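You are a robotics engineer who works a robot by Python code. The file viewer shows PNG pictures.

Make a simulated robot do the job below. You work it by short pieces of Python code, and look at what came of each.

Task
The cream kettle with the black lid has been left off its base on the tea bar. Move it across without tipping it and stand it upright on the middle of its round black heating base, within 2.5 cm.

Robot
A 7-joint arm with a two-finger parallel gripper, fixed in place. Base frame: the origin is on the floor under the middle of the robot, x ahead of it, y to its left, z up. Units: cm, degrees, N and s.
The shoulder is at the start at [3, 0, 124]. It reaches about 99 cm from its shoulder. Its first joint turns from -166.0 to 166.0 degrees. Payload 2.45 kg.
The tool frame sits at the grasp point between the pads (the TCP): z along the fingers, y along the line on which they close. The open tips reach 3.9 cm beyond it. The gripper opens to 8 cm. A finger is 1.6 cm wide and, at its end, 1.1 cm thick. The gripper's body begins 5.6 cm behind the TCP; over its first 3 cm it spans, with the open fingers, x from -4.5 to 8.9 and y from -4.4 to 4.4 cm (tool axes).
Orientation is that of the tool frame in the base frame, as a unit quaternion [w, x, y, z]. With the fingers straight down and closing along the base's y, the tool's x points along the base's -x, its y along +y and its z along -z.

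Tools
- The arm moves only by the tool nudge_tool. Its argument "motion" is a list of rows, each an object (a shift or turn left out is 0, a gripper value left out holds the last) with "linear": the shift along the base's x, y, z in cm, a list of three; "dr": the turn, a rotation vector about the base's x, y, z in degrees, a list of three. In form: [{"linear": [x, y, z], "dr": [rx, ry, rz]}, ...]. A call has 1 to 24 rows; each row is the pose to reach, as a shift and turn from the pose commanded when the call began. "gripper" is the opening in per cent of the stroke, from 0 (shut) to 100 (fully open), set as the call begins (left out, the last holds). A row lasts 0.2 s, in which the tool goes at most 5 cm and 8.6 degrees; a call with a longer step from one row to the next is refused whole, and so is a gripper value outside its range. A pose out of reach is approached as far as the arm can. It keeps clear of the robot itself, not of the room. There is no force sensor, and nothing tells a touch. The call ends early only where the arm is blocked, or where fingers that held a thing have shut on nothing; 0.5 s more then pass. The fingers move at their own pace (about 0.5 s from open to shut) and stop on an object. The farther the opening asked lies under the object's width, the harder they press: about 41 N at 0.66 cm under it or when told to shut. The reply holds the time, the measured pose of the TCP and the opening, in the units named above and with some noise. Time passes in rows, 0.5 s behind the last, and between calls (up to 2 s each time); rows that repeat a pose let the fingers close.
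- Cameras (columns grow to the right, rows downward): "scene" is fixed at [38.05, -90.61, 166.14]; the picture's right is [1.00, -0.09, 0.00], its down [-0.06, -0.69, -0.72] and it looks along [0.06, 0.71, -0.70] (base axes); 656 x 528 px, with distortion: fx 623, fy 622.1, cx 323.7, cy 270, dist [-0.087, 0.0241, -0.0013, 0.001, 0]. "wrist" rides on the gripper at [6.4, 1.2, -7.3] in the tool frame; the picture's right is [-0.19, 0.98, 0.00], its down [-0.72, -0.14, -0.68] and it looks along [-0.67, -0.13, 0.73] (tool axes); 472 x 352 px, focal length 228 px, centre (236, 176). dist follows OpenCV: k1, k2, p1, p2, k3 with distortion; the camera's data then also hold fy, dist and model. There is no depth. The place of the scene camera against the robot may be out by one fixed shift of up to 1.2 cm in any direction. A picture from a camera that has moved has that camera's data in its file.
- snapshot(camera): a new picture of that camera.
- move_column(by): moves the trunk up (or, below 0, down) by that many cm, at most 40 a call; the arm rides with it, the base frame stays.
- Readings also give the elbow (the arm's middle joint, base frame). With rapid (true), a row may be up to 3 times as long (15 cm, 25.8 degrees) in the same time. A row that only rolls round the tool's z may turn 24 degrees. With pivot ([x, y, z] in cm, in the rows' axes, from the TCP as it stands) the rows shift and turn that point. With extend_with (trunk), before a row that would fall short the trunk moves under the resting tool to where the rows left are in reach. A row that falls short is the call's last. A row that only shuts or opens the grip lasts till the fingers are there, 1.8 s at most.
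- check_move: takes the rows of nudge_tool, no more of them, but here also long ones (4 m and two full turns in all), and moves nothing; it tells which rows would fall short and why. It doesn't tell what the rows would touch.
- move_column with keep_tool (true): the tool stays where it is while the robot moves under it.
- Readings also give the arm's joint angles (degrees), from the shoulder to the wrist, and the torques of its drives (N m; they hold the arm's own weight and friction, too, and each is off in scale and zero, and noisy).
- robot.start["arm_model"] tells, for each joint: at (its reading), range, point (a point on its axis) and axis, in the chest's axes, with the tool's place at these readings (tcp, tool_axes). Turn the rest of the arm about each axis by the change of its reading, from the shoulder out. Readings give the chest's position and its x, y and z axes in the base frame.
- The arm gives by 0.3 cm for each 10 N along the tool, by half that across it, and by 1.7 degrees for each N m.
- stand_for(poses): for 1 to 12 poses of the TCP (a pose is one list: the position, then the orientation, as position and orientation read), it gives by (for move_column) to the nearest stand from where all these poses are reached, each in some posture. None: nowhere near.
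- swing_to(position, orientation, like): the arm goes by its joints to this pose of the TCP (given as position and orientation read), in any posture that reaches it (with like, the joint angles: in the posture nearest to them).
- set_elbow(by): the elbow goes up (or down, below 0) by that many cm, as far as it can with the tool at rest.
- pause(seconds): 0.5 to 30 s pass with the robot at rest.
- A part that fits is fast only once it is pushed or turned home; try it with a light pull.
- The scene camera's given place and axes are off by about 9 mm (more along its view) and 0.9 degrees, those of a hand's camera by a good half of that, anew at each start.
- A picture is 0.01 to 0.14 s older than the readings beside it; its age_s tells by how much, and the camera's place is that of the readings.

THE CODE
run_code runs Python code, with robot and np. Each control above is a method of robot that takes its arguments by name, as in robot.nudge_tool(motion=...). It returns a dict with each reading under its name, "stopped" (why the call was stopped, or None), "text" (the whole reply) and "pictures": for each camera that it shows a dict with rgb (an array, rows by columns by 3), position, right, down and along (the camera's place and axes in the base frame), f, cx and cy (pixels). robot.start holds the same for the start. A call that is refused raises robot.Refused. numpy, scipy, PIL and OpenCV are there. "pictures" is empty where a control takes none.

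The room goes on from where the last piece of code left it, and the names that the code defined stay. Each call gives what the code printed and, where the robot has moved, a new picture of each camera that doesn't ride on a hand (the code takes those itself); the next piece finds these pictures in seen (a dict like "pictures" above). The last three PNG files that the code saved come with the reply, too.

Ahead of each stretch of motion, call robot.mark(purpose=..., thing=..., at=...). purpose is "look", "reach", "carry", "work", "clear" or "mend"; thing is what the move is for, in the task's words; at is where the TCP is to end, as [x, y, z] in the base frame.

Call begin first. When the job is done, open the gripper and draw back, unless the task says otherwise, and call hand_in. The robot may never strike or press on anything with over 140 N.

Request:
begin()

```text
The code runs in /workdir/runs/start0.
t: 0.0
position: [13.94, -38.08, 113.12]
orientation: [0.0, 0.0, 1.0, 0.0]
grip_width: 8.0
joint angles: [60.9, 16.4, -14.8, 129.1, 7.2, 35.3, -81.0]
joint torques: [-0.36, -12.11, 0.09, -4.46, 0.05, 0.08, 0.11]
elbow: [9.69, -13.91, 161.76]
trunk travel left (down, up): [-26.9, 27.1]
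chest position: [0.11, -0.08, 123.95]
chest axes: [[1.0, -0.0003, -0.0002], [0.0003, 1.0, 0.0001], [0.0002, -0.0001, 1.0]]
at 0 s; pictures: scene
```

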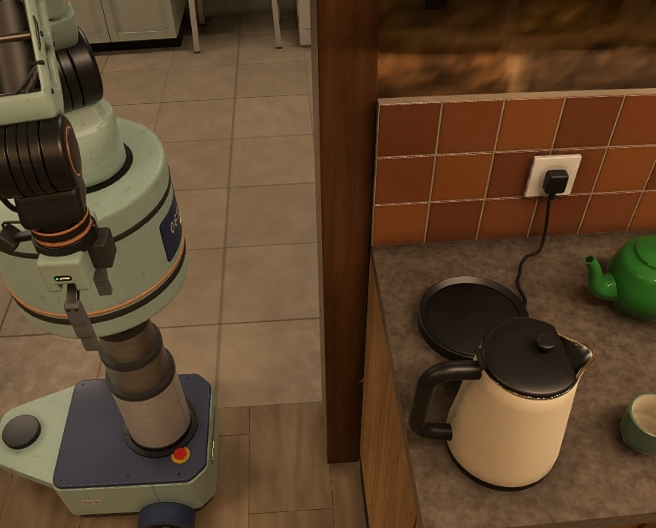

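```python
import cv2
from PIL import Image
print({k:v for k,v in robot.start.items() if k not in ('pictures','text')})
s=robot.snapshot(camera='scene'); w=robot.snapshot(camera='wrist')
for n,r in (('scene',s),('wrist',w)):
    p=r['pictures'][n]; print({k:v for k,v in p.items() if k!='rgb'})
S0=s['pictures']['scene']; W0=w['pictures']['wrist']
Image.fromarray(S0['rgb']).crop((356,228,656,528)).resize((1200,1200),Image.BICUBIC).save('s.png')
Image.fromarray(W0['rgb']).resize((944,704),Image.BICUBIC).save('w.png')
```

```text
{'stopped': None, 't': 0.0, 'position': [13.94, -38.08, 113.12], 'orientation': [0.0, 0.0, 1.0, 0.0], 'grip_width': 8.0, 'joint angles': [60.9, 16.4, -14.8, 129.1, 7.2, 35.3, -81.0], 'joint torques': [-0.36, -12.11, 0.09, -4.46, 0.05, 0.08, 0.11], 'elbow': [9.69, -13.91, 161.76], 'trunk travel left (down, up)': [-26.9, 27.1], 'chest position': [0.11, -0.08, 123.95], 'chest axes': [[1.0, -0.0003, -0.0002], [0.0003, 1.0, 0.0001], [0.0002, -0.0001, 1.0]], 'arm_model': {'at': [60.9, 16.39, -14.79, 129.07, 7.16, 35.27, -80.95], 'range': [[-164.0, 164.0], [-84.0, 118.0], [-147.0, 147.0], [2.0, 147.0], [-164.0, 164.0], [-115.0, 115.0], [-172.0, 172.0]], 'point': [[2.98, 0.01, -17.29], [2.97, 0.01, 0.03], [4.64, -2.99, 11.7], [9.43, -13.68, 37.86], [11.51, -23.6, 30.35], [13.82, -38.12, 9.56], [13.82, -38.12, 2.56]], 'axis': [[0.0002, -0.0001, -1.0], [0.8738, 0.4863, 0.0001], [0.137, -0.2464, 0.9594], [0.964, 0.2562, -0.0719], [0.0907, -0.5703, -0.8164], [0.9876, 0.157, 0.0001], [0.0001, 0.0, -1.0]], 'slides': [False, False, False, False, False, False, False], 'tcp': [13.82, -38.12, -10.8], 'tool_axes': [[-1.0, 0.0003, -0.0001], [0.0003, 1.0, 0.0], [0.0001, 0.0, -1.0]]}}
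{'position': array([ 38.05, -90.61, 166.14]), 'right': array([ 0.9963, -0.086 ,  0.    ]), 'down': array([-0.0599, -0.6938, -0.7177]), 'along': array([ 0.0617,  0.715 , -0.6963]), 'f': 623.0, 'cx': 323.7, 'cy': 270.0, 'fy': 622.1, 'dist': array([-0.087 ,  0.0241, -0.0013,  0.001 ,  0.    ]), 'model': 'radial', 'age_s': 0.041}
{'position': array([  7.53, -36.78, 120.45]), 'right': array([ 1.955e-01,  9.807e-01, -8.000e-04]), 'down': array([ 0.7185, -0.1426,  0.6808]), 'along': array([ 0.6676, -0.1336, -0.7325]), 'f': 227.6, 'cx': 236.0, 'cy': 176.0, 'age_s': 0.02}
at 0 s; pictures: s.png, w.png
```

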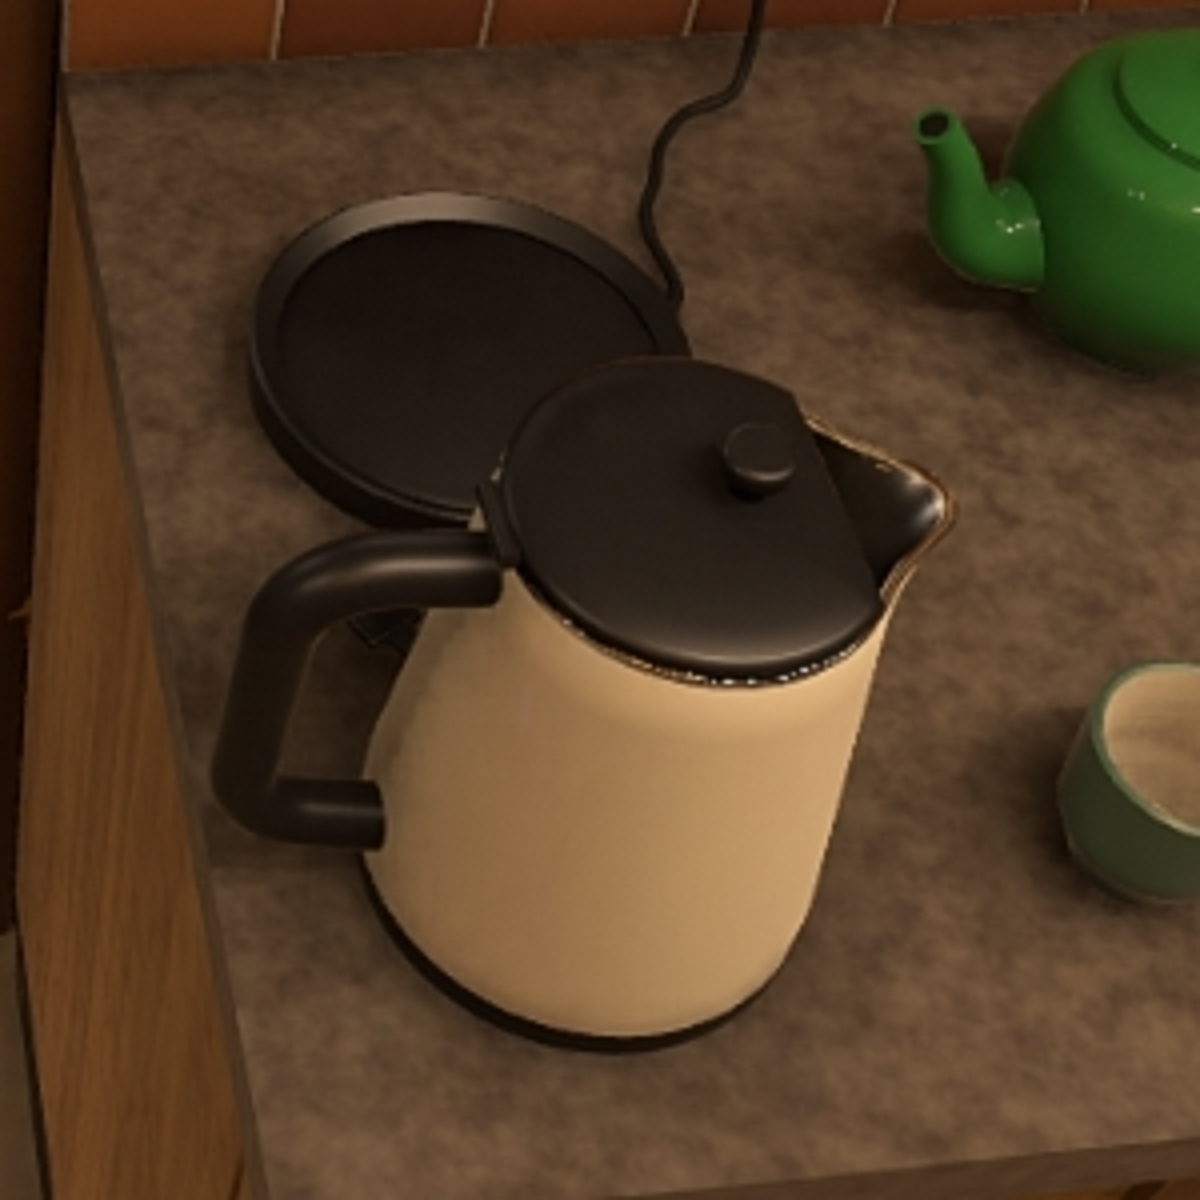

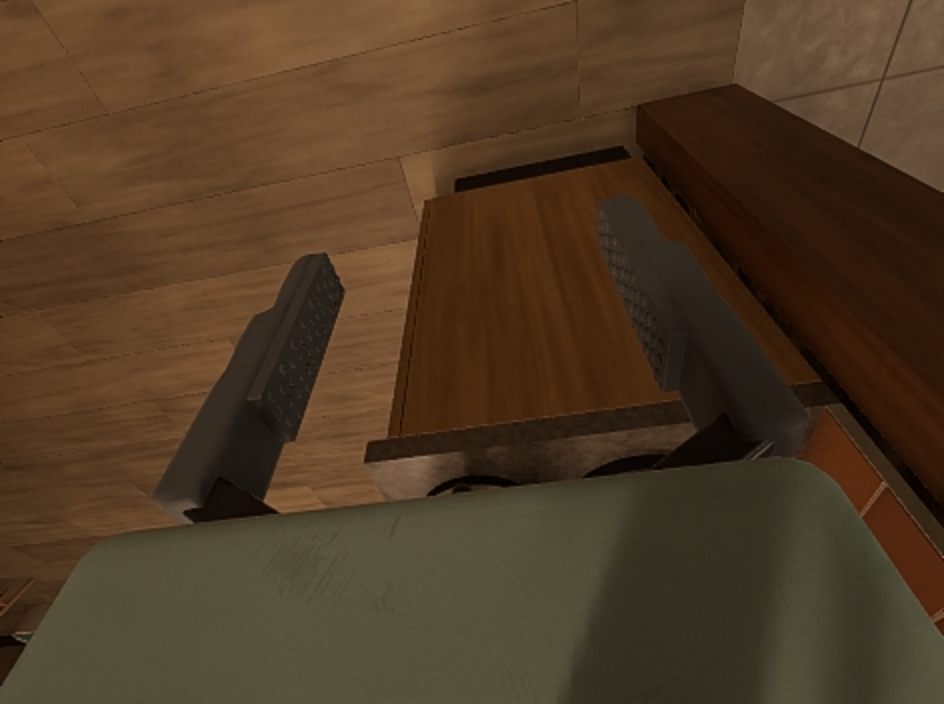

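```python
from scipy.spatial.transform import Rotation as Rot
from scipy.optimize import least_squares
def ray(p,u,v):
    K=np.array([[p['f'],0,p['cx']],[0,p.get('fy',p['f']),p['cy']],[0,0,1.]])
    d=p.get('dist',np.zeros(5))
    x,y=cv2.undistortPoints(np.array([[[u,v]]],float),K,np.array(d,float))[0,0]
    r=x*p['right']+y*p['down']+p['along']; return r/np.linalg.norm(r)
def proj(p,P):
    P=np.atleast_2d(P)-p['position']
    C=np.stack([P@p['right'],P@p['down'],P@p['along']],1)
    K=np.array([[p['f'],0,p['cx']],[0,p.get('fy',p['f']),p['cy']],[0,0,1.]])
    return cv2.projectPoints(C,np.zeros(3),np.zeros(3),K,np.array(p.get('dist',np.zeros(5)),float))[0][:,0]
def onz(p,u,v,z):
    r=ray(p,u,v); return p['position']+r*(z-p['position'][2])/r[2]
def tri(obs):
    A=np.zeros((3,3));b=np.zeros(3)
    for p,u,v in obs:
        r=ray(p,u,v);M=np.eye(3)-np.outer(r,r);A+=M;b+=M@p['position']
    P=np.linalg.solve(A,b)
    return P,[np.round(proj(p,P)[0]-[u,v],1) for p,u,v in obs]
np.set_printoptions(precision=2,suppress=True)
for z in (80,85,88,90,92,95):
    print(z,'scene',onz(S0,371.5,246,z),onz(S0,422,520,z),onz(S0,650,512.5,z),'wrist',onz(W0,182,231,z),onz(W0,340,211,z),onz(W0,414,202,z))
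def crop(p,box,k,name,gamma=0.6):
    im=(255*(p['rgb']/255.)**gamma).astype(np.uint8)
    Image.fromarray(im).crop(box).resize(((box[2]-box[0])*k,(box[3]-box[1])*k),Image.BICUBIC).save(name)
crop(W0,(160,160,472,280),4,'w.png')
crop(S0,(396,260,616,510),5,'s.png')
crop(S0,(0,0,656,528),2,'s2.png')
```

```text
80 scene [56.15  4.11 80.  ] [ 55.18 -54.27  80.  ] [ 88.48 -56.75  80.  ] wrist [ 64.16 -65.33  80.  ] [ 63.39 -17.94  80.  ] [63.24  1.31 80.  ]
85 scene [55.1  -1.39 85.  ] [ 54.19 -56.38  85.  ] [ 85.55 -58.72  85.  ] wrist [ 57.16 -61.8   85.  ] [ 56.48 -20.27  85.  ] [56.35 -3.4  85.  ]
88 scene [54.47 -4.69 88.  ] [ 53.59 -57.65  88.  ] [ 83.8 -59.9  88. ] wrist [ 52.96 -59.68  88.  ] [ 52.34 -21.67  88.  ] [52.22 -6.22 88.  ]
90 scene [54.05 -6.89 90.  ] [ 53.19 -58.49  90.  ] [ 82.63 -60.68  90.  ] wrist [ 50.16 -58.27  90.  ] [ 49.58 -22.6   90.  ] [49.47 -8.11 90.  ]
92 scene [53.63 -9.09 92.  ] [ 52.8  -59.34  92.  ] [ 81.46 -61.47  92.  ] wrist [ 47.36 -56.86  92.  ] [ 46.82 -23.53  92.  ] [46.71 -9.99 92.  ]
95 scene [ 53.   -12.39  95.  ] [ 52.2 -60.6  95. ] [ 79.7  -62.65  95.  ] wrist [ 43.16 -54.74  95.  ] [ 42.67 -24.93  95.  ] [ 42.58 -12.82  95.  ]
at 0 s; pictures: w.png, s.png, s2.png
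```

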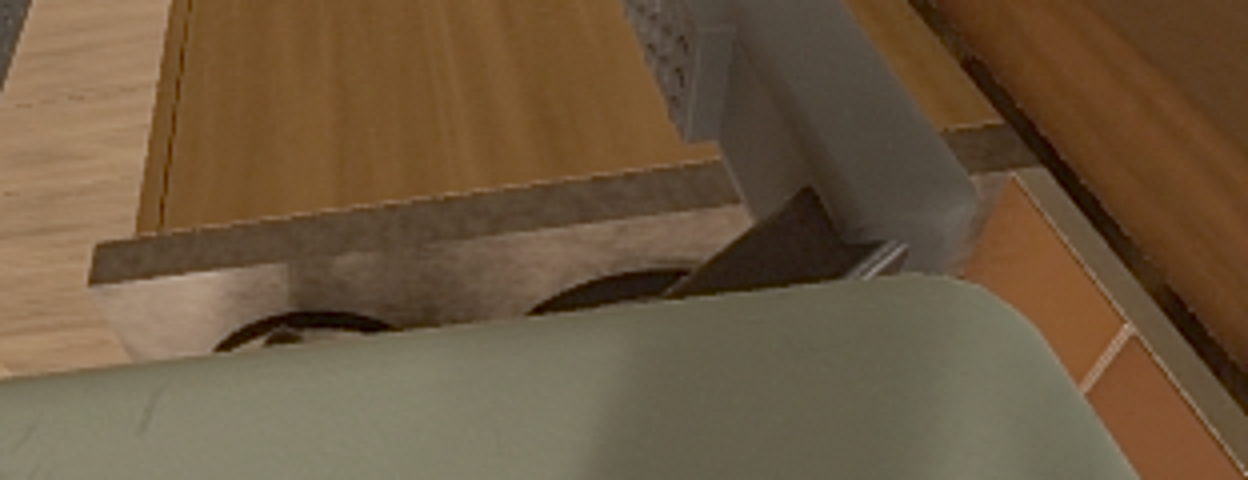

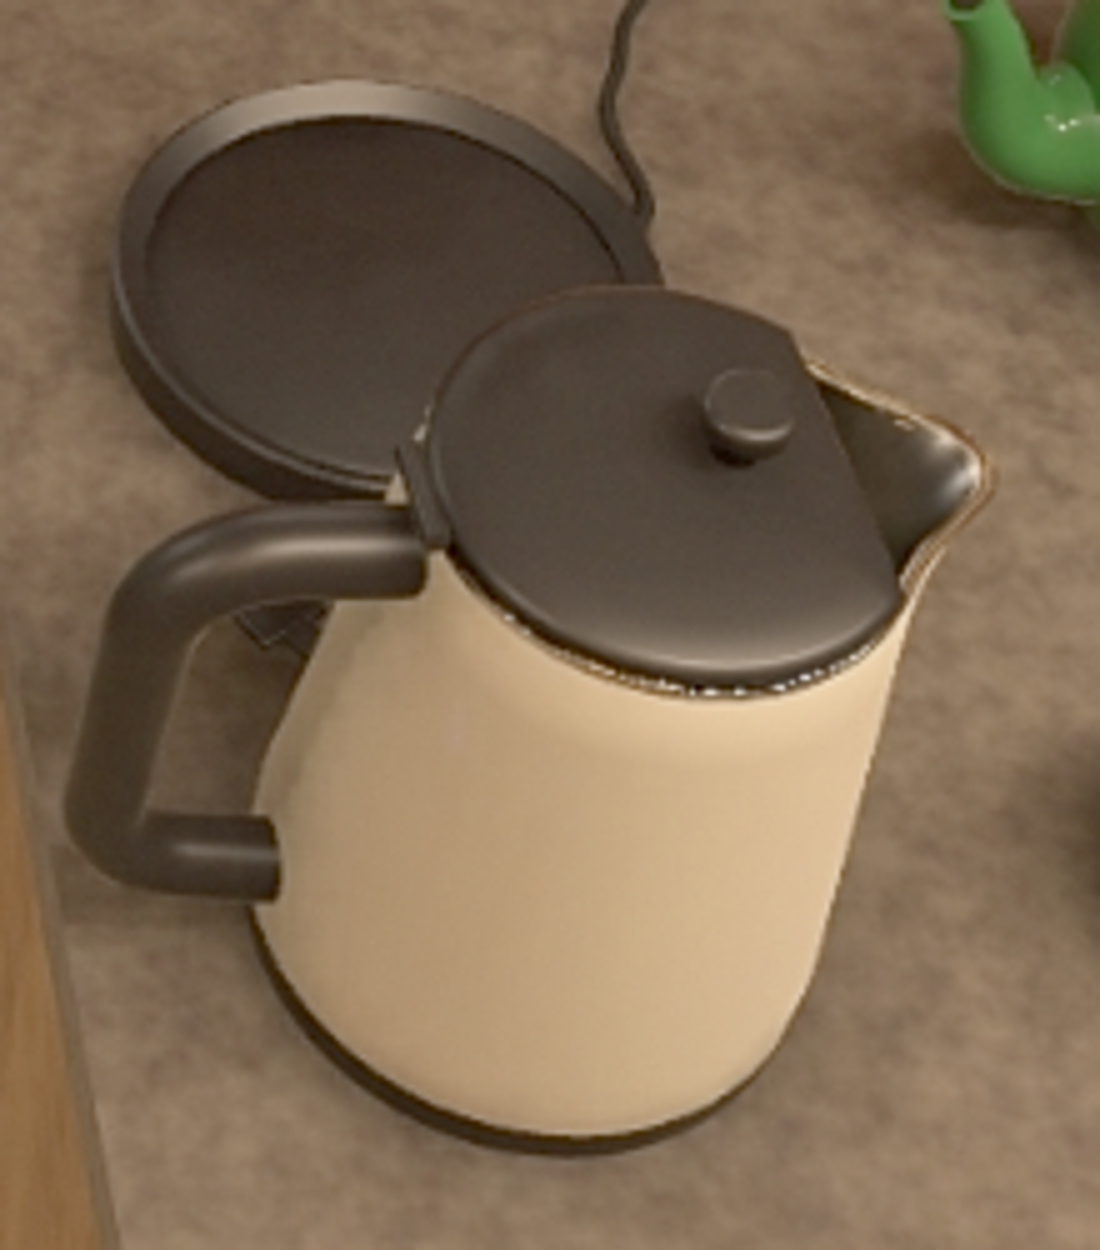

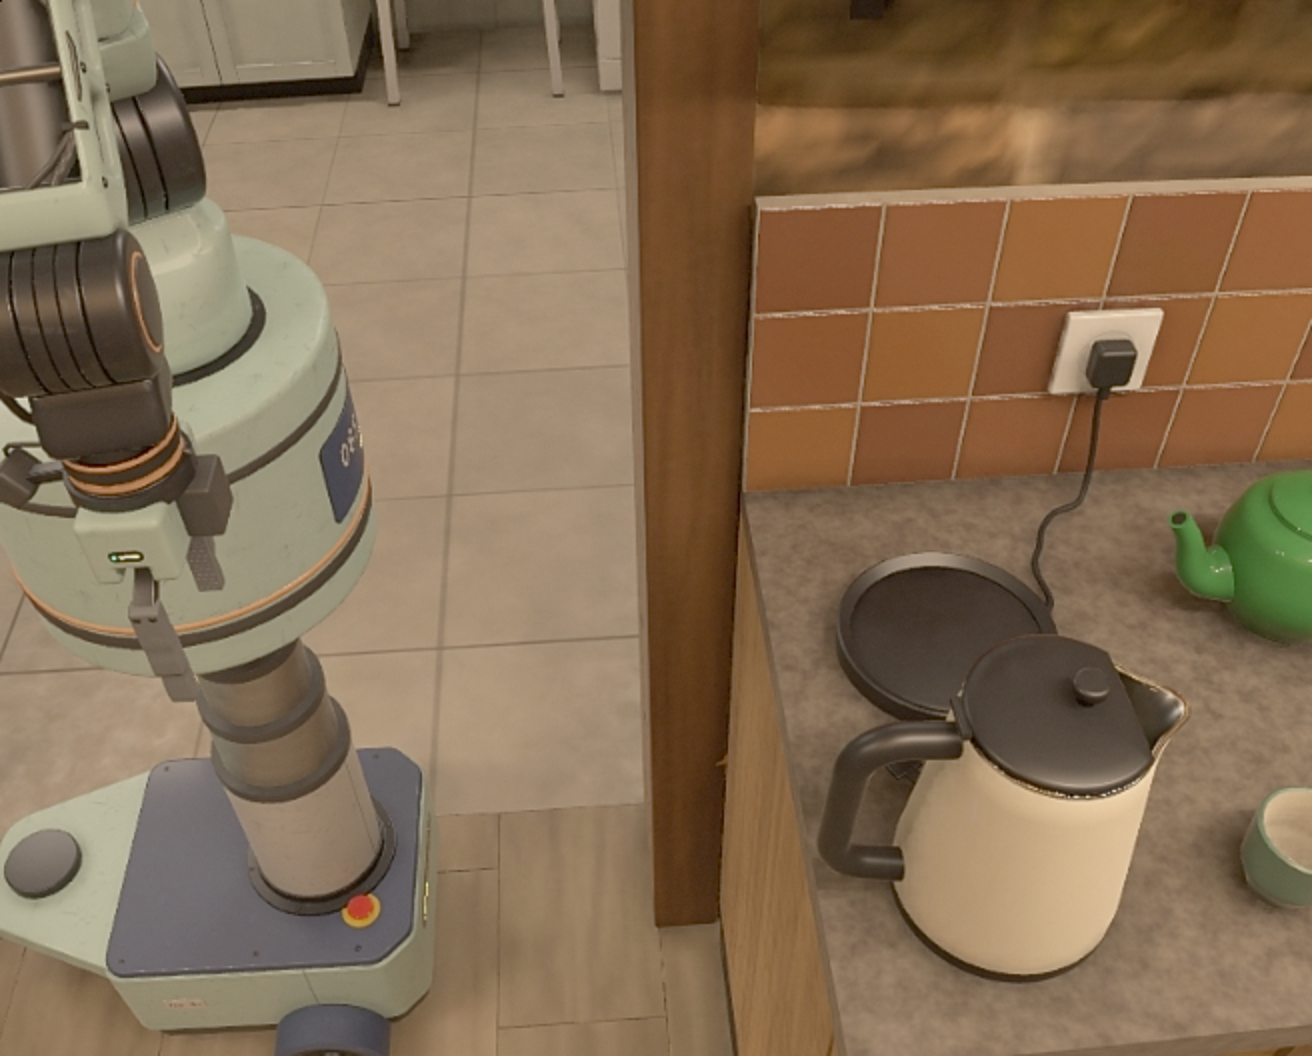

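```python
def c5(pts): return [(396+(x+.5)/5-.5,260+(y+.5)/5-.5) for x,y in pts]
def circ(p,pts,z):
    P=np.array([onz(p,u,v,z)[:2] for u,v in pts])
    r=least_squares(lambda a:np.linalg.norm(P-a[:2],axis=1)-a[2],[*P.mean(0),7]); return r.x,round(np.abs(r.fun).max(),2)
foot=c5([(250,915),(275,985),(330,1055),(400,1110),(480,1143),(570,1156),(660,1138),(730,1095)])
rim=c5([(445,560),(500,622),(580,670),(660,695),(740,700),(820,685),(880,645),(600,285),(520,310),(450,370),(425,420)])
base=c5([(120,250),(135,185),(190,125),(270,90),(350,80),(450,95),(540,135),(610,195),(650,260),(135,330),(190,405),(270,460),(350,485)])
basef=c5([(115,335),(150,405),(200,457),(260,495)])
basein=c5([(147,260),(170,195),(230,145),(300,120),(360,116),(450,130),(530,170),(590,225),(618,275)])
print('foot',circ(S0,foot,87.5))
for z in (103,104,105,106,107,108,109):print('rim',z,circ(S0,rim,z))
for z in (88,89,90,91):print('base',z,circ(S0,base,z),circ(S0,basein,z))
print(circ(S0,basef,87.5))
H=c5([(420,555),(300,550),(200,565),(150,630),(125,730),(105,810),(150,855),(275,858),(995,475),(748,402),(275,630)])
for z in (88,92,96,100,102,104,106,108,110):
    print(z,[tuple(np.round(onz(S0,u,v,z)[:2],1).tolist()) for u,v in H])
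```

```text
foot (array([ 66.93, -46.9 ,   7.7 ]), np.float64(0.05))
rim 103 (array([ 68.65, -44.02,   6.61]), np.float64(0.29))
rim 104 (array([ 68.16, -44.76,   6.51]), np.float64(0.28))
rim 105 (array([ 67.68, -45.5 ,   6.4 ]), np.float64(0.28))
rim 106 (array([ 67.19, -46.24,   6.3 ]), np.float64(0.27))
rim 107 (array([ 66.71, -46.97,   6.19]), np.float64(0.27))
rim 108 (array([ 66.23, -47.71,   6.09]), np.float64(0.26))
rim 109 (array([ 65.74, -48.45,   5.98]), np.float64(0.26))
base 88 (array([ 69.17, -23.35,   9.25]), np.float64(0.19)) (array([ 68.98, -23.75,   8.  ]), np.float64(0.09))
base 89 (array([ 68.77, -24.21,   9.13]), np.float64(0.19)) (array([ 68.59, -24.6 ,   7.89]), np.float64(0.09))
base 90 (array([ 68.37, -25.07,   9.01]), np.float64(0.19)) (array([ 68.19, -25.46,   7.79]), np.float64(0.09))
base 91 (array([ 67.98, -25.93,   8.9 ]), np.float64(0.18)) (array([ 67.8 , -26.31,   7.69]), np.float64(0.08))
(array([ 68.84, -24.62,   9.28]), np.float64(0.01))
88 [(67.2, -34.9), (63.5, -34.3), (60.2, -34.6), (58.2, -36.9), (56.8, -40.3), (55.7, -43.0), (56.7, -44.6), (60.2, -45.0), (86.5, -33.6), (79.5, -29.9), (62.0, -37.2)]
92 [(65.7, -37.7), (62.2, -37.2), (59.1, -37.5), (57.2, -39.6), (55.8, -42.9), (54.8, -45.4), (55.7, -47.0), (59.1, -47.4), (84.1, -36.5), (77.4, -33.0), (60.8, -40.0)]
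96 [(64.2, -40.6), (60.9, -40.1), (58.0, -40.3), (56.1, -42.4), (54.8, -45.5), (53.9, -47.9), (54.8, -49.3), (57.9, -49.7), (81.6, -39.4), (75.3, -36.1), (59.6, -42.7)]
100 [(62.7, -43.4), (59.6, -43.0), (56.8, -43.2), (55.1, -45.1), (53.9, -48.1), (53.0, -50.3), (53.8, -51.7), (56.8, -52.0), (79.1, -42.3), (73.2, -39.2), (58.3, -45.4)]
102 [(61.9, -44.9), (58.9, -44.4), (56.3, -44.6), (54.6, -46.5), (53.4, -49.3), (52.5, -51.5), (53.3, -52.8), (56.2, -53.2), (77.9, -43.8), (72.1, -40.7), (57.7, -46.8)]
104 [(61.2, -46.3), (58.3, -45.9), (55.7, -46.1), (54.1, -47.9), (52.9, -50.6), (52.0, -52.7), (52.8, -54.0), (55.7, -54.4), (76.6, -45.3), (71.0, -42.3), (57.1, -48.2)]
106 [(60.5, -47.7), (57.6, -47.3), (55.1, -47.5), (53.6, -49.2), (52.5, -51.9), (51.6, -54.0), (52.4, -55.2), (55.1, -55.5), (75.4, -46.7), (70.0, -43.9), (56.5, -49.5)]
108 [(59.7, -49.1), (57.0, -48.7), (54.6, -48.9), (53.1, -50.6), (52.0, -53.2), (51.1, -55.2), (51.9, -56.4), (54.5, -56.7), (74.1, -48.2), (68.9, -45.4), (55.9, -50.9)]
110 [(59.0, -50.6), (56.3, -50.2), (54.0, -50.4), (52.5, -52.0), (51.5, -54.5), (50.7, -56.4), (51.4, -57.6), (54.0, -57.9), (72.9, -49.6), (67.9, -47.0), (55.3, -52.3)]
at 0 s; pictures: none, as the robot has not moved
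```

```python
def ony(p,u,v,y):
    r=ray(p,u,v); return p['position']+r*(y-p['position'][1])/r[1]
T0=np.array(robot.start['position'])
for u,v in [(326,254),(345,290),(295,441),(262,402)]: print(ony(W0,u/2,v/2,T0[1]-4)-T0)
for u,v in [(600,207),(598,245),(662,390),(668,335)]: print(ony(W0,u/2,v/2,T0[1]+4)-T0)
crop(W0,(60,80,430,280),4,'w.png')
crop(S0,(0,170,140,370),6,'s.png')
rows=[{'linear':list(np.array(P)-T0),'dr':[0,0,-5]} for P in [(46,-45,114),(54.7,-45.8,101),(54.7,-45.8,107),(56.2,-24,107),(56.2,-24,103)]]
print(robot.check_move(motion=rows)['text'])
```

```text
[-0.69 -4.   -3.83]
[ 0.63 -4.   -3.95]
[ 0.74 -4.    1.48]
[-0.63 -4.    1.54]
[ 0.7   4.   -6.34]
[ 2.3   4.   -6.73]
[1.87 4.   0.41]
[0.25 4.   0.37]
every row is in reach
at 0 s; pictures: scene, w.png, s.png
```

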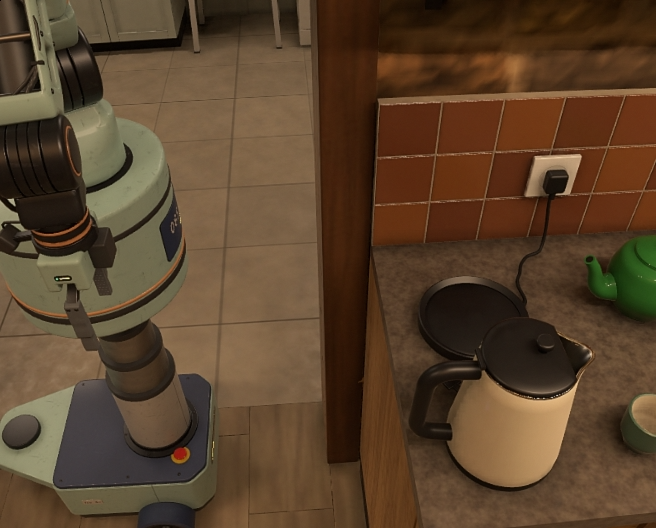

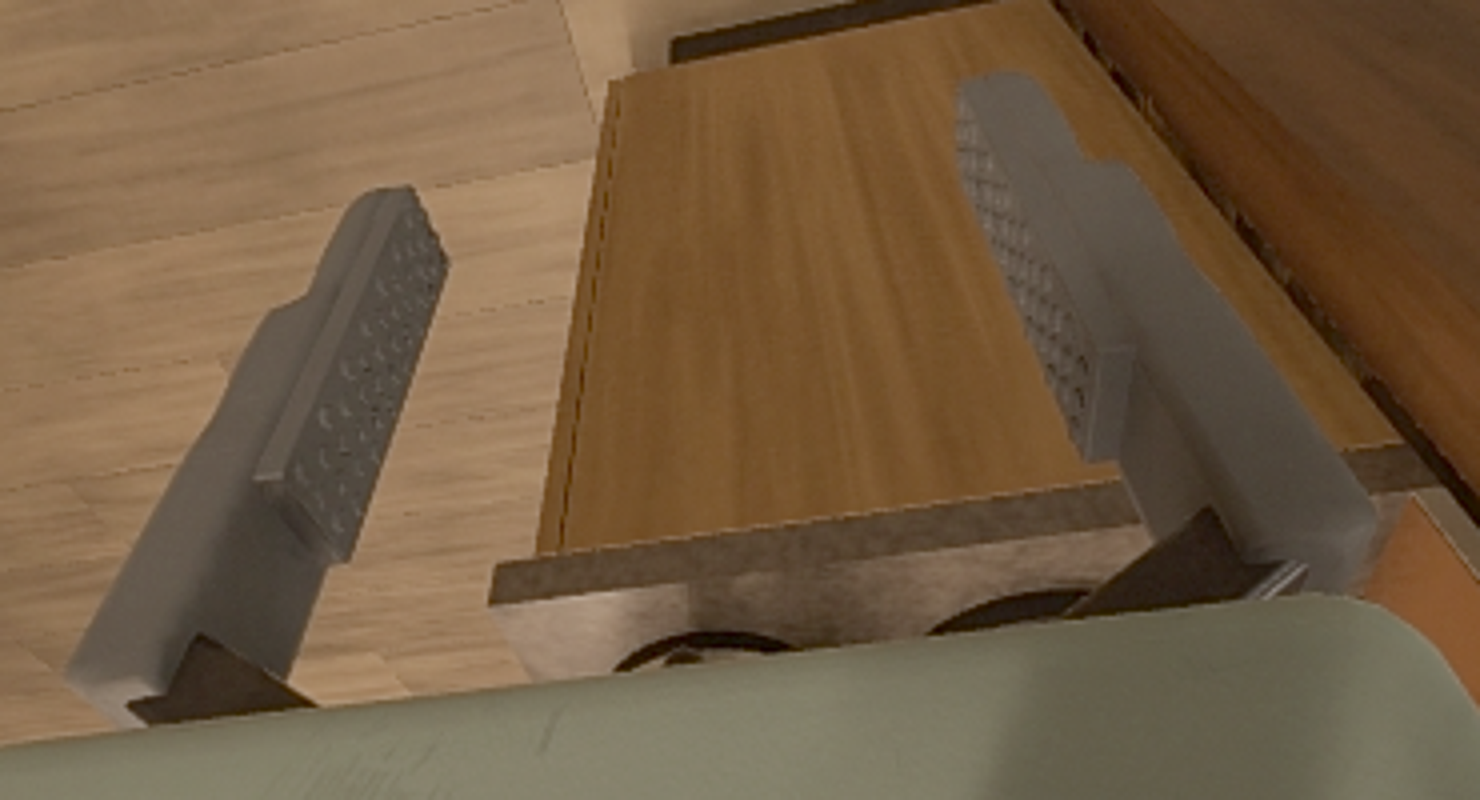

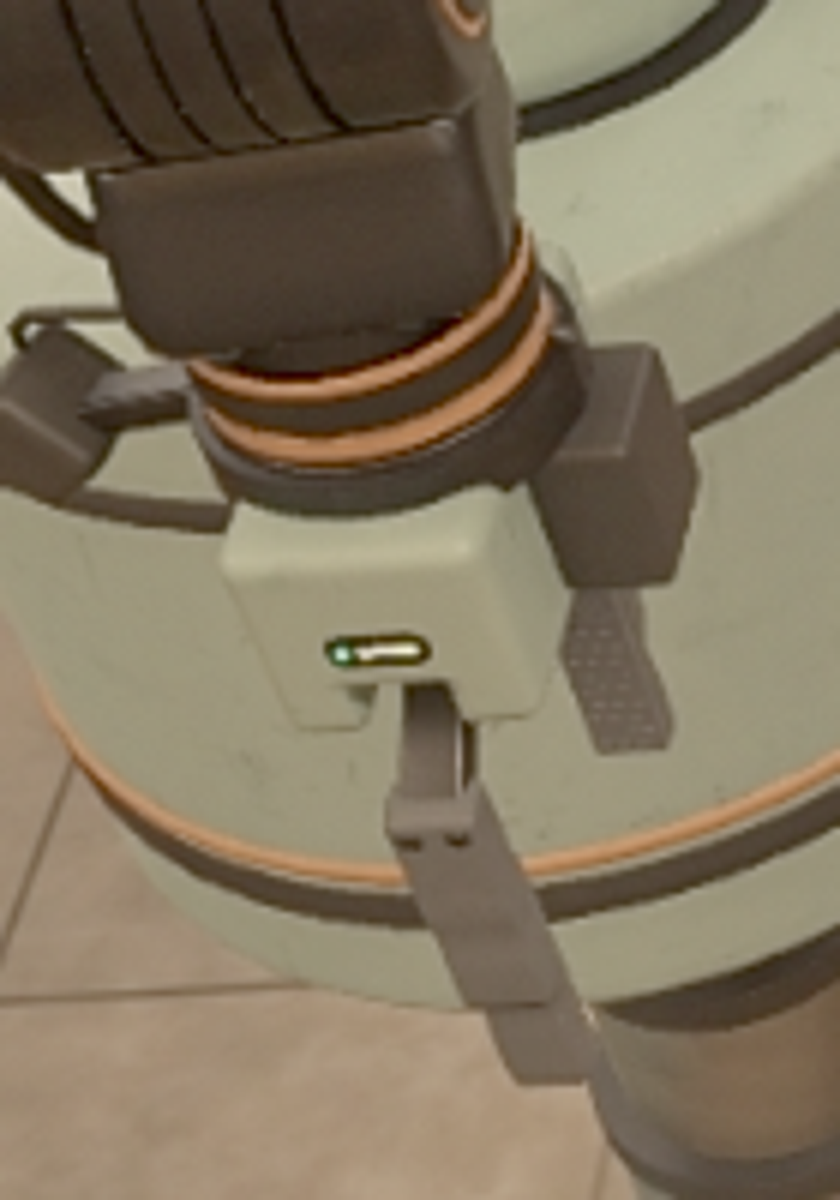

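```python
print('frame',onz(S0,328,462,0),onz(S0,358,461,0),'bracket',ony(S0,433,9,-3))
cmdP=T0.copy(); cmdR=Rot.identity()
def go(pts,R=None,n=10,gripper=None):
    """smooth Bezier path from the commanded pose through control points"""
    global cmdP,cmdR
    from math import comb
    C=[cmdP]+[np.array(p,float) for p in pts]; m=len(C)-1
    R=cmdR if R is None else R
    rv=(R*cmdR.inv()).as_rotvec(degrees=True); rows=[]
    for i in range(1,n+1):
        s=i/n; s=s*s*(3-2*s)
        P=sum(comb(m,k)*s**k*(1-s)**(m-k)*C[k] for k in range(m+1))
        rows.append({'linear':(P-cmdP).tolist(),'dr':(rv*s).tolist()})
    kw={} if gripper is None else {'gripper':gripper}
    r=robot.nudge_tool(motion=rows,**kw); cmdP=C[-1].copy(); cmdR=R
    print(r['text']); return r
robot.mark(purpose='reach',thing='cream kettle',at=[46,-45,109])
r=go([(32,-43.5,113.5),(46,-45,109)],Rot.from_euler('z',-5,degrees=True),n=12)
W1=robot.snapshot(camera='wrist')['pictures']['wrist']; S1=robot.snapshot(camera='scene')['pictures']['scene']; r1=r
crop(W1,(0,0,472,352),3,'w.png'); crop(S1,(280,200,620,510),4,'s.png')
```

```text
frame [47.06 -0.63  0.  ] [55.84 -1.07  0.  ] bracket [ 61.34  -3.   131.77]
t: 3.1
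position: [45.91, -45.22, 109.17]
orientation: [-0.001, 0.043, 0.999, 0.001]
grip_width: 8.0
joint angles: [39.6, 44.5, -10.3, 85.8, 9.4, 50.7, -48.0]
joint torques: [-0.61, -20.03, -0.19, -4.85, 0.01, 0.02, 0.09]
elbow: [26.53, -20.58, 150.09]
joints allow a turn about the tool's z of: [250.0, -170.0]
trunk travel left (down, up): [-26.9, 27.1]
chest position: [0.11, -0.08, 123.94]
chest axes: [[1.0, -0.0003, -0.0003], [0.0003, 1.0, 0.0001], [0.0003, -0.0001, 1.0]]
at 3 s; pictures: scene, w.png, s.png
```

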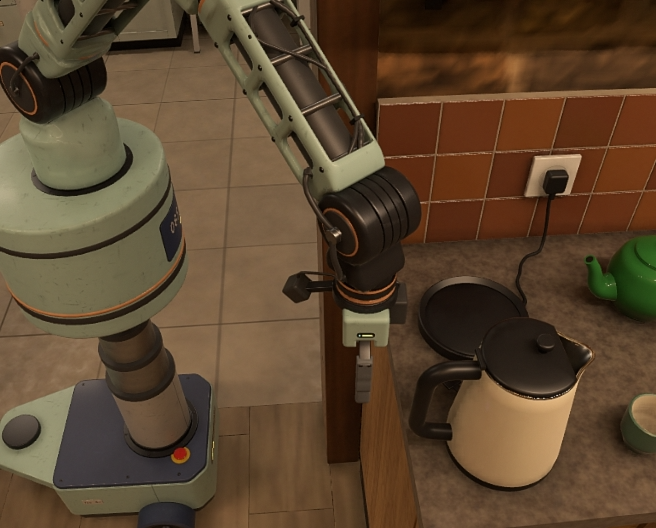

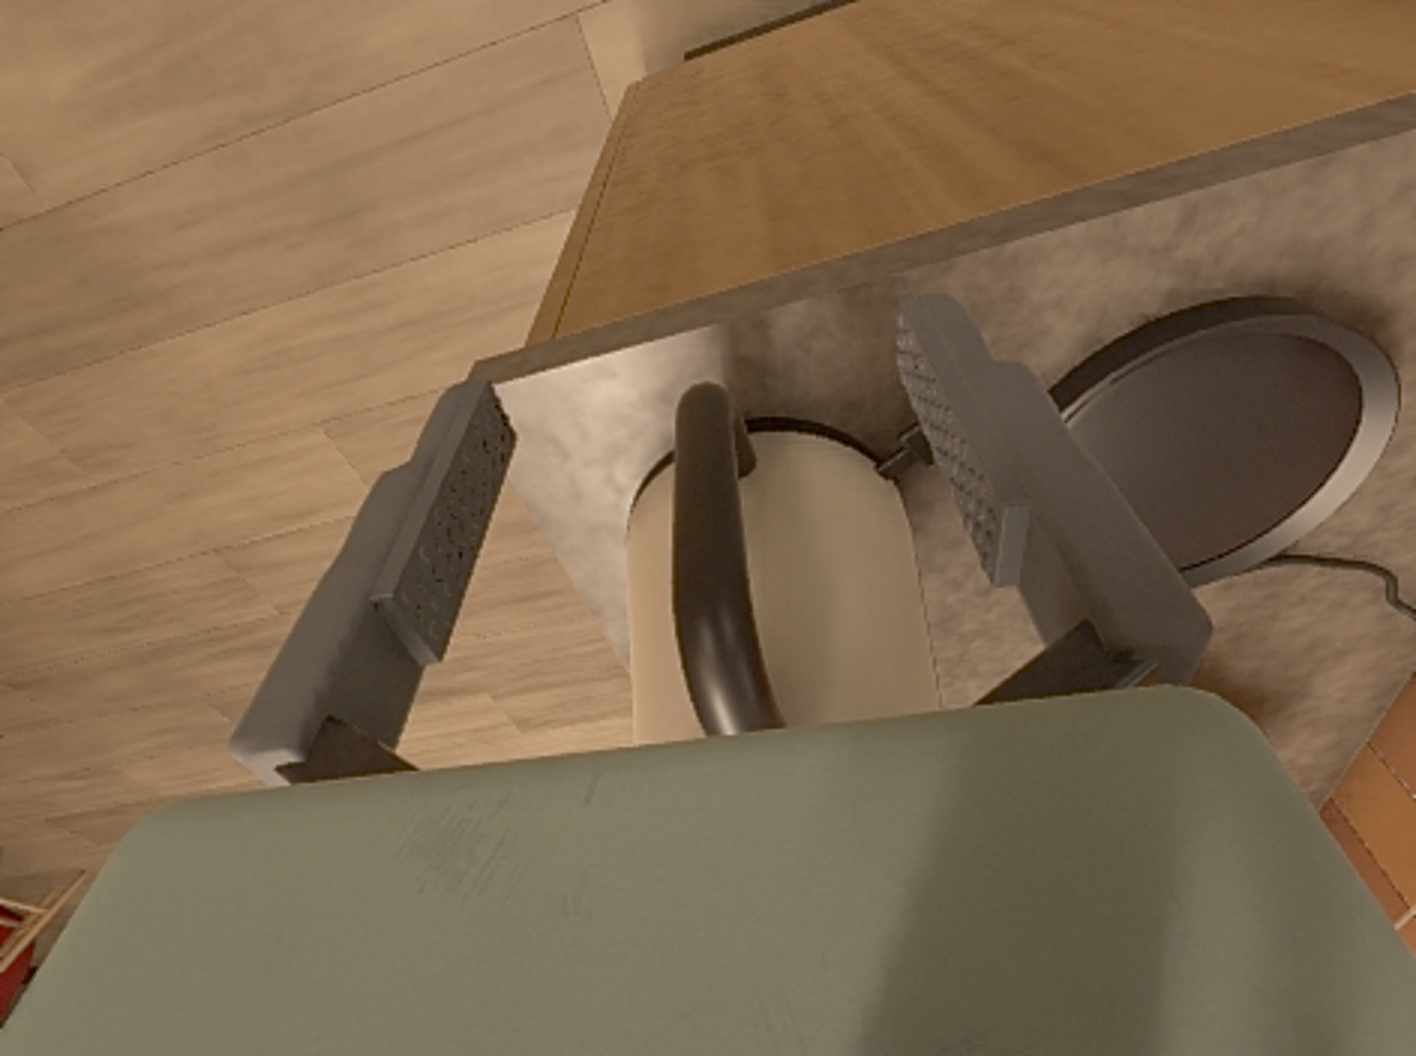

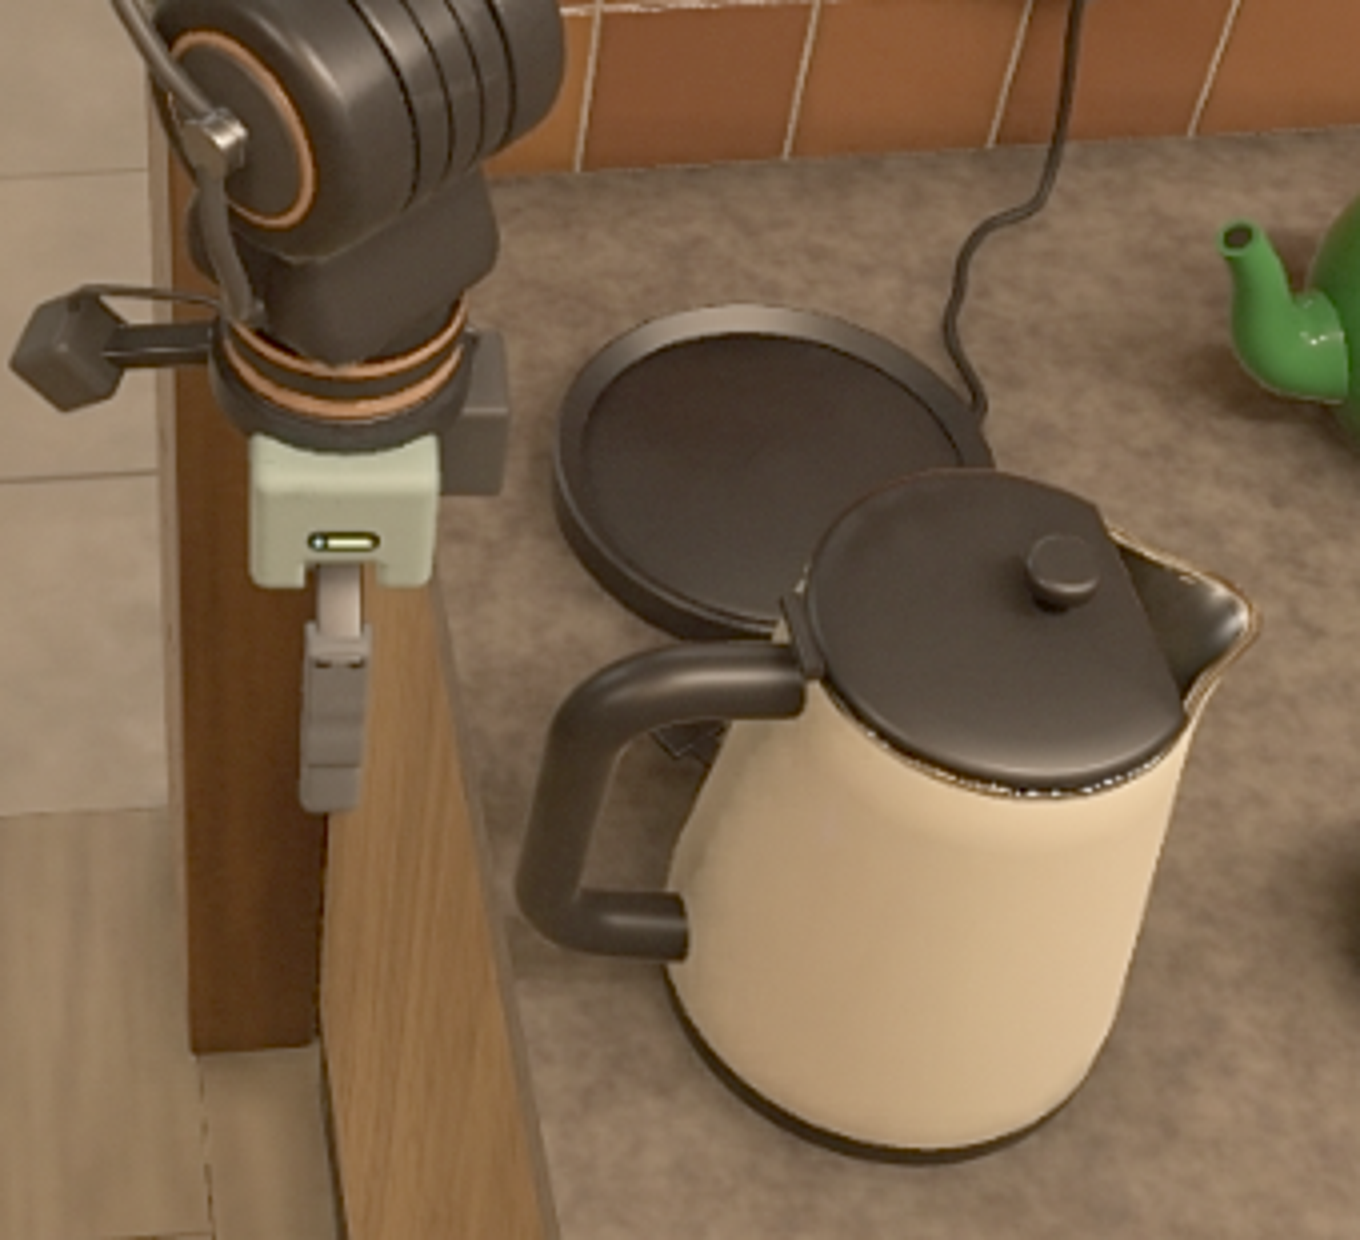

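```python
def cc(pts,k,o=(0,0)): return [(o[0]+(x+.5)/k-.5,o[1]+(y+.5)/k-.5) for x,y in pts]
def pose(r):
    q=r['orientation']; return np.array(r['position']),Rot.from_quat([q[1],q[2],q[3],q[0]])
def adj(p,d,Rt=None):
    t=d[:3];rv=d[3:6]
    if Rt is not None: t=Rt.apply(t); rv=Rt.apply(rv)
    R=Rot.from_rotvec(rv,degrees=True); q=dict(p); q['position']=p['position']+t
    for k in('right','down','along'): q[k]=R.apply(np.array(p[k]))
    return q
P0,R0=pose(w);P1,R1=pose(r1)
padpx=cc([(490,382),(517,436),(441,660),(392,597),(901,305),(897,367),(993,585),(1003,507)],3)
footW=cc([(632,505),(650,470),(672,450),(750,418),(790,418),(830,428),(865,447)],3)
baseW=cc([(1065,412),(1110,375),(1170,342),(1230,320),(1290,314),(1340,325),(1380,352),(1399,395),(1390,440),(1355,490),(1300,540),(1250,568),(1195,586)],3)
def cres(p,pts,c,z,r): return [np.linalg.norm(onz(p,u,v,z)[:2]-c)-r for u,v in pts]
def res(a):
    ds,dw=a[:6],a[6:12]; zc,xe,ye,th,kx,ky,kr,bx,by,bz,br,pz,pw,py,zt=a[12:]
    s=adj(S0,ds);w0=adj(W0,dw,R0);w1=adj(W1,dw,R1); o=[]
    o+=list(ds[:3]/.8)+list(ds[3:]/.6)+list(dw[:3]/.35)+list(dw[3:]/.35)+[(pw-.75)/.1,(py-4)/.08,(zt-3.85)/.1]
    T=np.array([(pw,-py,zt),(-pw,-py,zt),(-pw,-py,pz),(pw,-py,pz),(pw,py,zt),(-pw,py,zt),(-pw,py,pz),(pw,py,pz)])
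    o+=list((proj(w1,P1+R1.apply(T))-padpx).ravel()/1.5)
    o+=list((proj(s,P1+R1.apply([0,-5.0,3.8]))-cc([(330,811)],4,(280,200))).ravel()/1.5)
    o+=list((proj(s,P0+R0.apply([[0,-5.0,3.8],[0,4,3.9]]))-cc([(548,1083),(633,752)],6,(0,170))).ravel()/2)
    n=np.array([np.cos(th),np.sin(th)]);m=np.array([-n[1],n[0]]);c=np.array([xe,ye])
    for p,pts in((w0,[(182,231),(340,211)]),(w1,cc([(500,385),(720,323),(1410,135)],3)),(s,[(372,246),(422,520)])):
        o+=[(onz(p,u,v,zc)[:2]-c)@n/(.35 if p is w0 else .2) for u,v in pts]
    for p,pts in((w0,[(182,231),(192,249)]),(w1,cc([(510,485),(628,670)],3)),(s,[(650,512.5),(531,523)])):
        o+=[(onz(p,u,v,zc)[:2]-c)@m/.25 for u,v in pts]
    o+=list((onz(w0,414,204,zc)-onz(s,372.5,245.5,zc))[:2]/.4)
    o+=list((onz(w1,*cc([(1390,575)],3)[0],zc+.3)-onz(s,*cc([(975,232)],4,(280,200))[0],zc+.3))[:2]/.5)
    o+=list(np.array(cres(s,foot,[kx,ky],zc,kr)+cres(w1,footW,[kx,ky],zc,kr)+cres(s,base,[bx,by],bz,br)+cres(w1,baseW,[bx,by],bz,br))/.2)
    return np.array(o)
f=least_squares(res,[0]*12+[87.5,53,-59,0,67,-47,7.7,68.4,-25,90,9,-1.5,.75,4,3.85]);a=f.x
sd=np.sqrt(np.diag(np.linalg.inv(f.jac.T@f.jac)))
print(a[:12]);print(a[12:]);print(sd[12:]);print(f.fun)
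DS,DW=a[:6].copy(),a[6:12].copy(); Sa=adj(S0,DS);W1a=adj(W1,DW,R1)
for z in (105,106,107,108):print('rim',z,circ(Sa,rim,z))
print('base foot',circ(Sa,basef,a[12]),[ (z,circ(Sa,basein,z)) for z in (88.5,89,89.5)])
# handle: plane of its centre line in the wrist view, cut with scene rays
hw=cc([(705,420),(711.5,600)],3); nn=np.cross(ray(W1a,*hw[0]),ray(W1a,*hw[1]))
for u,v in cc([(580,747),(563.5,815),(550,877)],4,(280,200)):
    d=ray(Sa,u,v); P=Sa['position']+d*((W1a['position']-Sa['position'])@nn)/(d@nn); print('bar',P,proj(W1a,P)*3)
```

```text
Traceback (most recent call last):
  File "code6", line 10, in <module>
    P0,R0=pose(w);P1,R1=pose(r1)
          ~~~~^^^
  File "code6", line 3, in pose
    q=r['orientation']; return np.array(r['position']),Rot.from_quat([q[1],q[2],q[3],q[0]])
      ~^^^^^^^^^^^^^^^
KeyError: 'orientation'
at 3 s; pictures: none, as the robot has not moved
```

```python
P0,R0=pose(robot.start);P1,R1=pose(r1)
padpx=cc([(490,382),(517,436),(441,660),(392,597),(901,305),(897,367),(993,585),(1003,507)],3)
footW=cc([(632,505),(650,470),(672,450),(750,418),(790,418),(830,428),(865,447)],3)
baseW=cc([(1065,412),(1110,375),(1170,342),(1230,320),(1290,314),(1340,325),(1380,352),(1399,395),(1390,440),(1355,490),(1300,540),(1250,568),(1195,586)],3)
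def cres(p,pts,c,z,r): return [np.linalg.norm(onz(p,u,v,z)[:2]-c)-r for u,v in pts]
def res(a):
    ds,dw=a[:6],a[6:12]; zc,xe,ye,th,kx,ky,kr,bx,by,bz,br,pz,pw,py,zt=a[12:]
    s=adj(S0,ds);w0=adj(W0,dw,R0);w1=adj(W1,dw,R1); o=[]
    o+=list(ds[:3]/.8)+list(ds[3:]/.6)+list(dw[:3]/.35)+list(dw[3:]/.35)+[(pw-.75)/.1,(py-4)/.08,(zt-3.85)/.1]
    T=np.array([(pw,-py,zt),(-pw,-py,zt),(-pw,-py,pz),(pw,-py,pz),(pw,py,zt),(-pw,py,zt),(-pw,py,pz),(pw,py,pz)])
    o+=list((proj(w1,P1+R1.apply(T))-padpx).ravel()/1.5)
    o+=list((proj(s,P1+R1.apply([0,-5.0,3.8]))-cc([(330,811)],4,(280,200))).ravel()/1.5)
    o+=list((proj(s,P0+R0.apply([[0,-5.0,3.8],[0,4,3.9]]))-cc([(548,1083),(633,752)],6,(0,170))).ravel()/2)
    n=np.array([np.cos(th),np.sin(th)]);m=np.array([-n[1],n[0]]);c=np.array([xe,ye])
    for p,pts in((w0,[(182,231),(340,211)]),(w1,cc([(500,385),(720,323),(1410,135)],3)),(s,[(372,246),(422,520)])):
        o+=[(onz(p,u,v,zc)[:2]-c)@n/(.35 if p is w0 else .2) for u,v in pts]
    for p,pts in((w0,[(182,231),(192,249)]),(w1,cc([(510,485),(628,670)],3)),(s,[(650,512.5),(531,523)])):
        o+=[(onz(p,u,v,zc)[:2]-c)@m/.25 for u,v in pts]
    o+=list((onz(w0,414,204,zc)-onz(s,372.5,245.5,zc))[:2]/.4)
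    o+=list((onz(w1,*cc([(1390,575)],3)[0],zc+.3)-onz(s,*cc([(975,232)],4,(280,200))[0],zc+.3))[:2]/.5)
    o+=list(np.array(cres(s,foot,[kx,ky],zc,kr)+cres(w1,footW,[kx,ky],zc,kr)+cres(s,base,[bx,by],bz,br)+cres(w1,baseW,[bx,by],bz,br))/.2)
    return np.array(o)
f=least_squares(res,[0]*12+[87.5,53,-59,0,67,-47,7.7,68.4,-25,90,9,-1.5,.75,4,3.85]);a=f.x
sd=np.sqrt(np.diag(np.linalg.inv(f.jac.T@f.jac)))
print(a[:12]);print(a[12:]);print(sd[12:]);print(f.fun)
DS,DW=a[:6].copy(),a[6:12].copy(); Sa=adj(S0,DS);W1a=adj(W1,DW,R1)
for z in (105,106,107,108):print('rim',z,circ(Sa,rim,z))
print('base foot',circ(Sa,basef,a[12]),[ (z,circ(Sa,basein,z)) for z in (88.5,89,89.5)])
hw=cc([(705,420),(711.5,600)],3); nn=np.cross(ray(W1a,*hw[0]),ray(W1a,*hw[1]))
for u,v in cc([(580,747),(563.5,815),(550,877)],4,(280,200)):
    d=ray(Sa,u,v); P=Sa['position']+d*((W1a['position']-Sa['position'])@nn)/(d@nn); print('bar',P,proj(W1a,P)*3)
```

```text
[ 0.22  0.47  0.79 -0.6   0.58  0.28  0.35  0.16 -0.77 -0.5   0.12  0.12]
[ 88.1   52.99 -59.7   -0.01  65.98 -47.41   7.61  67.38 -25.48  90.02
   8.94  -1.77   0.69   3.95   3.87]
[0.33 0.19 0.21 0.01 0.24 0.15 0.14 0.34 0.33 0.43 0.1  0.13 0.03 0.06
 0.1 ]
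[ 0.27  0.58  0.99 -1.    0.97  0.47  1.01  0.44 -2.2  -1.42  0.34  0.33
 -0.63 -0.68  0.25 -0.22 -0.36 -0.17  0.32 -0.27 -0.2   0.13  0.31 -0.09
 -0.61  0.97  0.47 -0.11 -0.12 -0.32  0.17  0.3  -1.04  0.11 -0.32 -0.65
 -0.13  0.05 -1.03  0.69  0.11 -0.06  0.41 -0.59  0.43 -0.88 -0.25  0.64
 -0.5   0.57  0.44  0.96 -0.04  0.17  0.32  0.24 -0.16  0.02 -0.04  0.16
 -0.02 -0.03  0.09 -0.09 -0.38  0.08 -0.03 -0.2   0.04 -0.83 -0.17  0.17
  0.41  0.69  0.49  0.08 -0.43 -0.54 -0.5  -0.17  0.19 -0.27  0.19  0.42
  0.49  0.95  0.48 -0.49 -0.94 -0.51 -0.17 -0.38  0.71  0.7  -0.57]
rim 105 (array([ 67.07, -45.5 ,   6.38]), np.float64(0.23))
rim 106 (array([ 66.61, -46.22,   6.27]), np.float64(0.23))
rim 107 (array([ 66.14, -46.94,   6.17]), np.float64(0.23))
rim 108 (array([ 65.68, -47.66,   6.07]), np.float64(0.22))
base foot (array([ 67.69, -25.36,   9.22]), np.float64(0.01)) [(88.5, (array([ 67.76, -24.62,   7.92]), np.float64(0.06))), (89, (array([ 67.57, -25.04,   7.87]), np.float64(0.06))), (89.5, (array([ 67.38, -25.45,   7.82]), np.float64(0.06)))]
bar [ 53.66 -47.13 102.77] [[709.31 567.07]]
bar [ 53.53 -47.15  99.04] [[706.35 485.62]]
bar [ 53.45 -47.19  95.41] [[704.11 423.74]]
at 3 s; pictures: none, as the robot has not moved
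```

```python
for nm,(u,v) in zip(['top edge','under top','top edge2','spout','knob','low top','low bot','outer','inner','outer up','bend mid'],cc([(740,643),(740,719),(660,646),(1258,620),(1062,562),(640,893),(640,958),(530,810),(597,820),(556,712),(610,700)],4,(280,200))):
    print(nm,ony(Sa,u,v,-47.2 if nm not in('spout','knob') else -47.6))
print('lid chord',[onz(Sa,u,v,108.2) for u,v in cc([(1098,506),(1184,708)],4,(280,200))])
print('hinge',[onz(Sa,u,v,108) for u,v in cc([(790,598),(813,672)],4,(280,200))])
for nm,(u,v),z in zip(['top at hand edge','low attach'],cc([(745,732),(738,462)],3),(105.4,92.3)): print(nm,onz(W1a,u,v,z))
def onx(p,u,v,x):
    r=ray(p,u,v); return p['position']+r*(x-p['position'][0])/r[0]
for u,v in cc([(677,420),(733,420),(673,520),(742,520),(673,600),(750,600)],3): print(onx(W1a,u,v,53.55))
print('switch',tri([(W1a,*cc([(890,465)],3)[0]),(Sa,*cc([(692,752)],4,(280,200))[0])]))
print('gripper body low', [R1.inv().apply(ony(Sa,u,v,-45.2-3.3)-P1) for u,v in cc([(255,583),(430,583)],4,(280,200))], R1.inv().apply(ony(Sa,*cc([(500,492)],4,(280,200))[0],-47.5)-P1))
crop(W1,(190,110,330,250),8,'w.png',.5)
```

```text
top edge [ 57.92 -47.2  107.65]
under top [ 58.54 -47.2  103.71]
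top edge2 [ 55.48 -47.2  107.81]
spout [ 73.95 -47.6  107.23]
knob [ 66.83 -47.6  110.89]
low top [ 56.66 -47.2   93.92]
low bot [ 57.22 -47.2   89.56]
outer [ 52.39 -47.2   99.56]
inner [ 54.65 -47.2   98.66]
outer up [ 52.68 -47.2  104.85]
bend mid [ 54.29 -47.2  105.26]
lid chord [array([ 70.05, -43.52, 108.2 ]), array([ 69.99, -51.15, 108.2 ])]
hinge [array([ 59.69, -45.96, 108.  ]), array([ 59.67, -48.69, 108.  ])]
top at hand edge [ 58.59 -47.44 105.4 ]
low attach [ 57.81 -46.92  92.3 ]
[ 53.55 -48.37  94.43]
[ 53.55 -46.13  95.4 ]
[ 53.55 -48.35 100.33]
[ 53.55 -46.04 101.07]
[ 53.55 -48.24 103.85]
[ 53.55 -45.96 104.44]
switch (array([ 60.32, -40.31,  91.8 ]), [array([-0.3, -0.3]), array([ 0.2, -0.3])])
gripper body low [array([ 2.34, -3.48, -4.68]), array([-2.45, -3.07, -4.14])] [-4.25 -1.91 -6.59]
at 3 s; pictures: w.png
```

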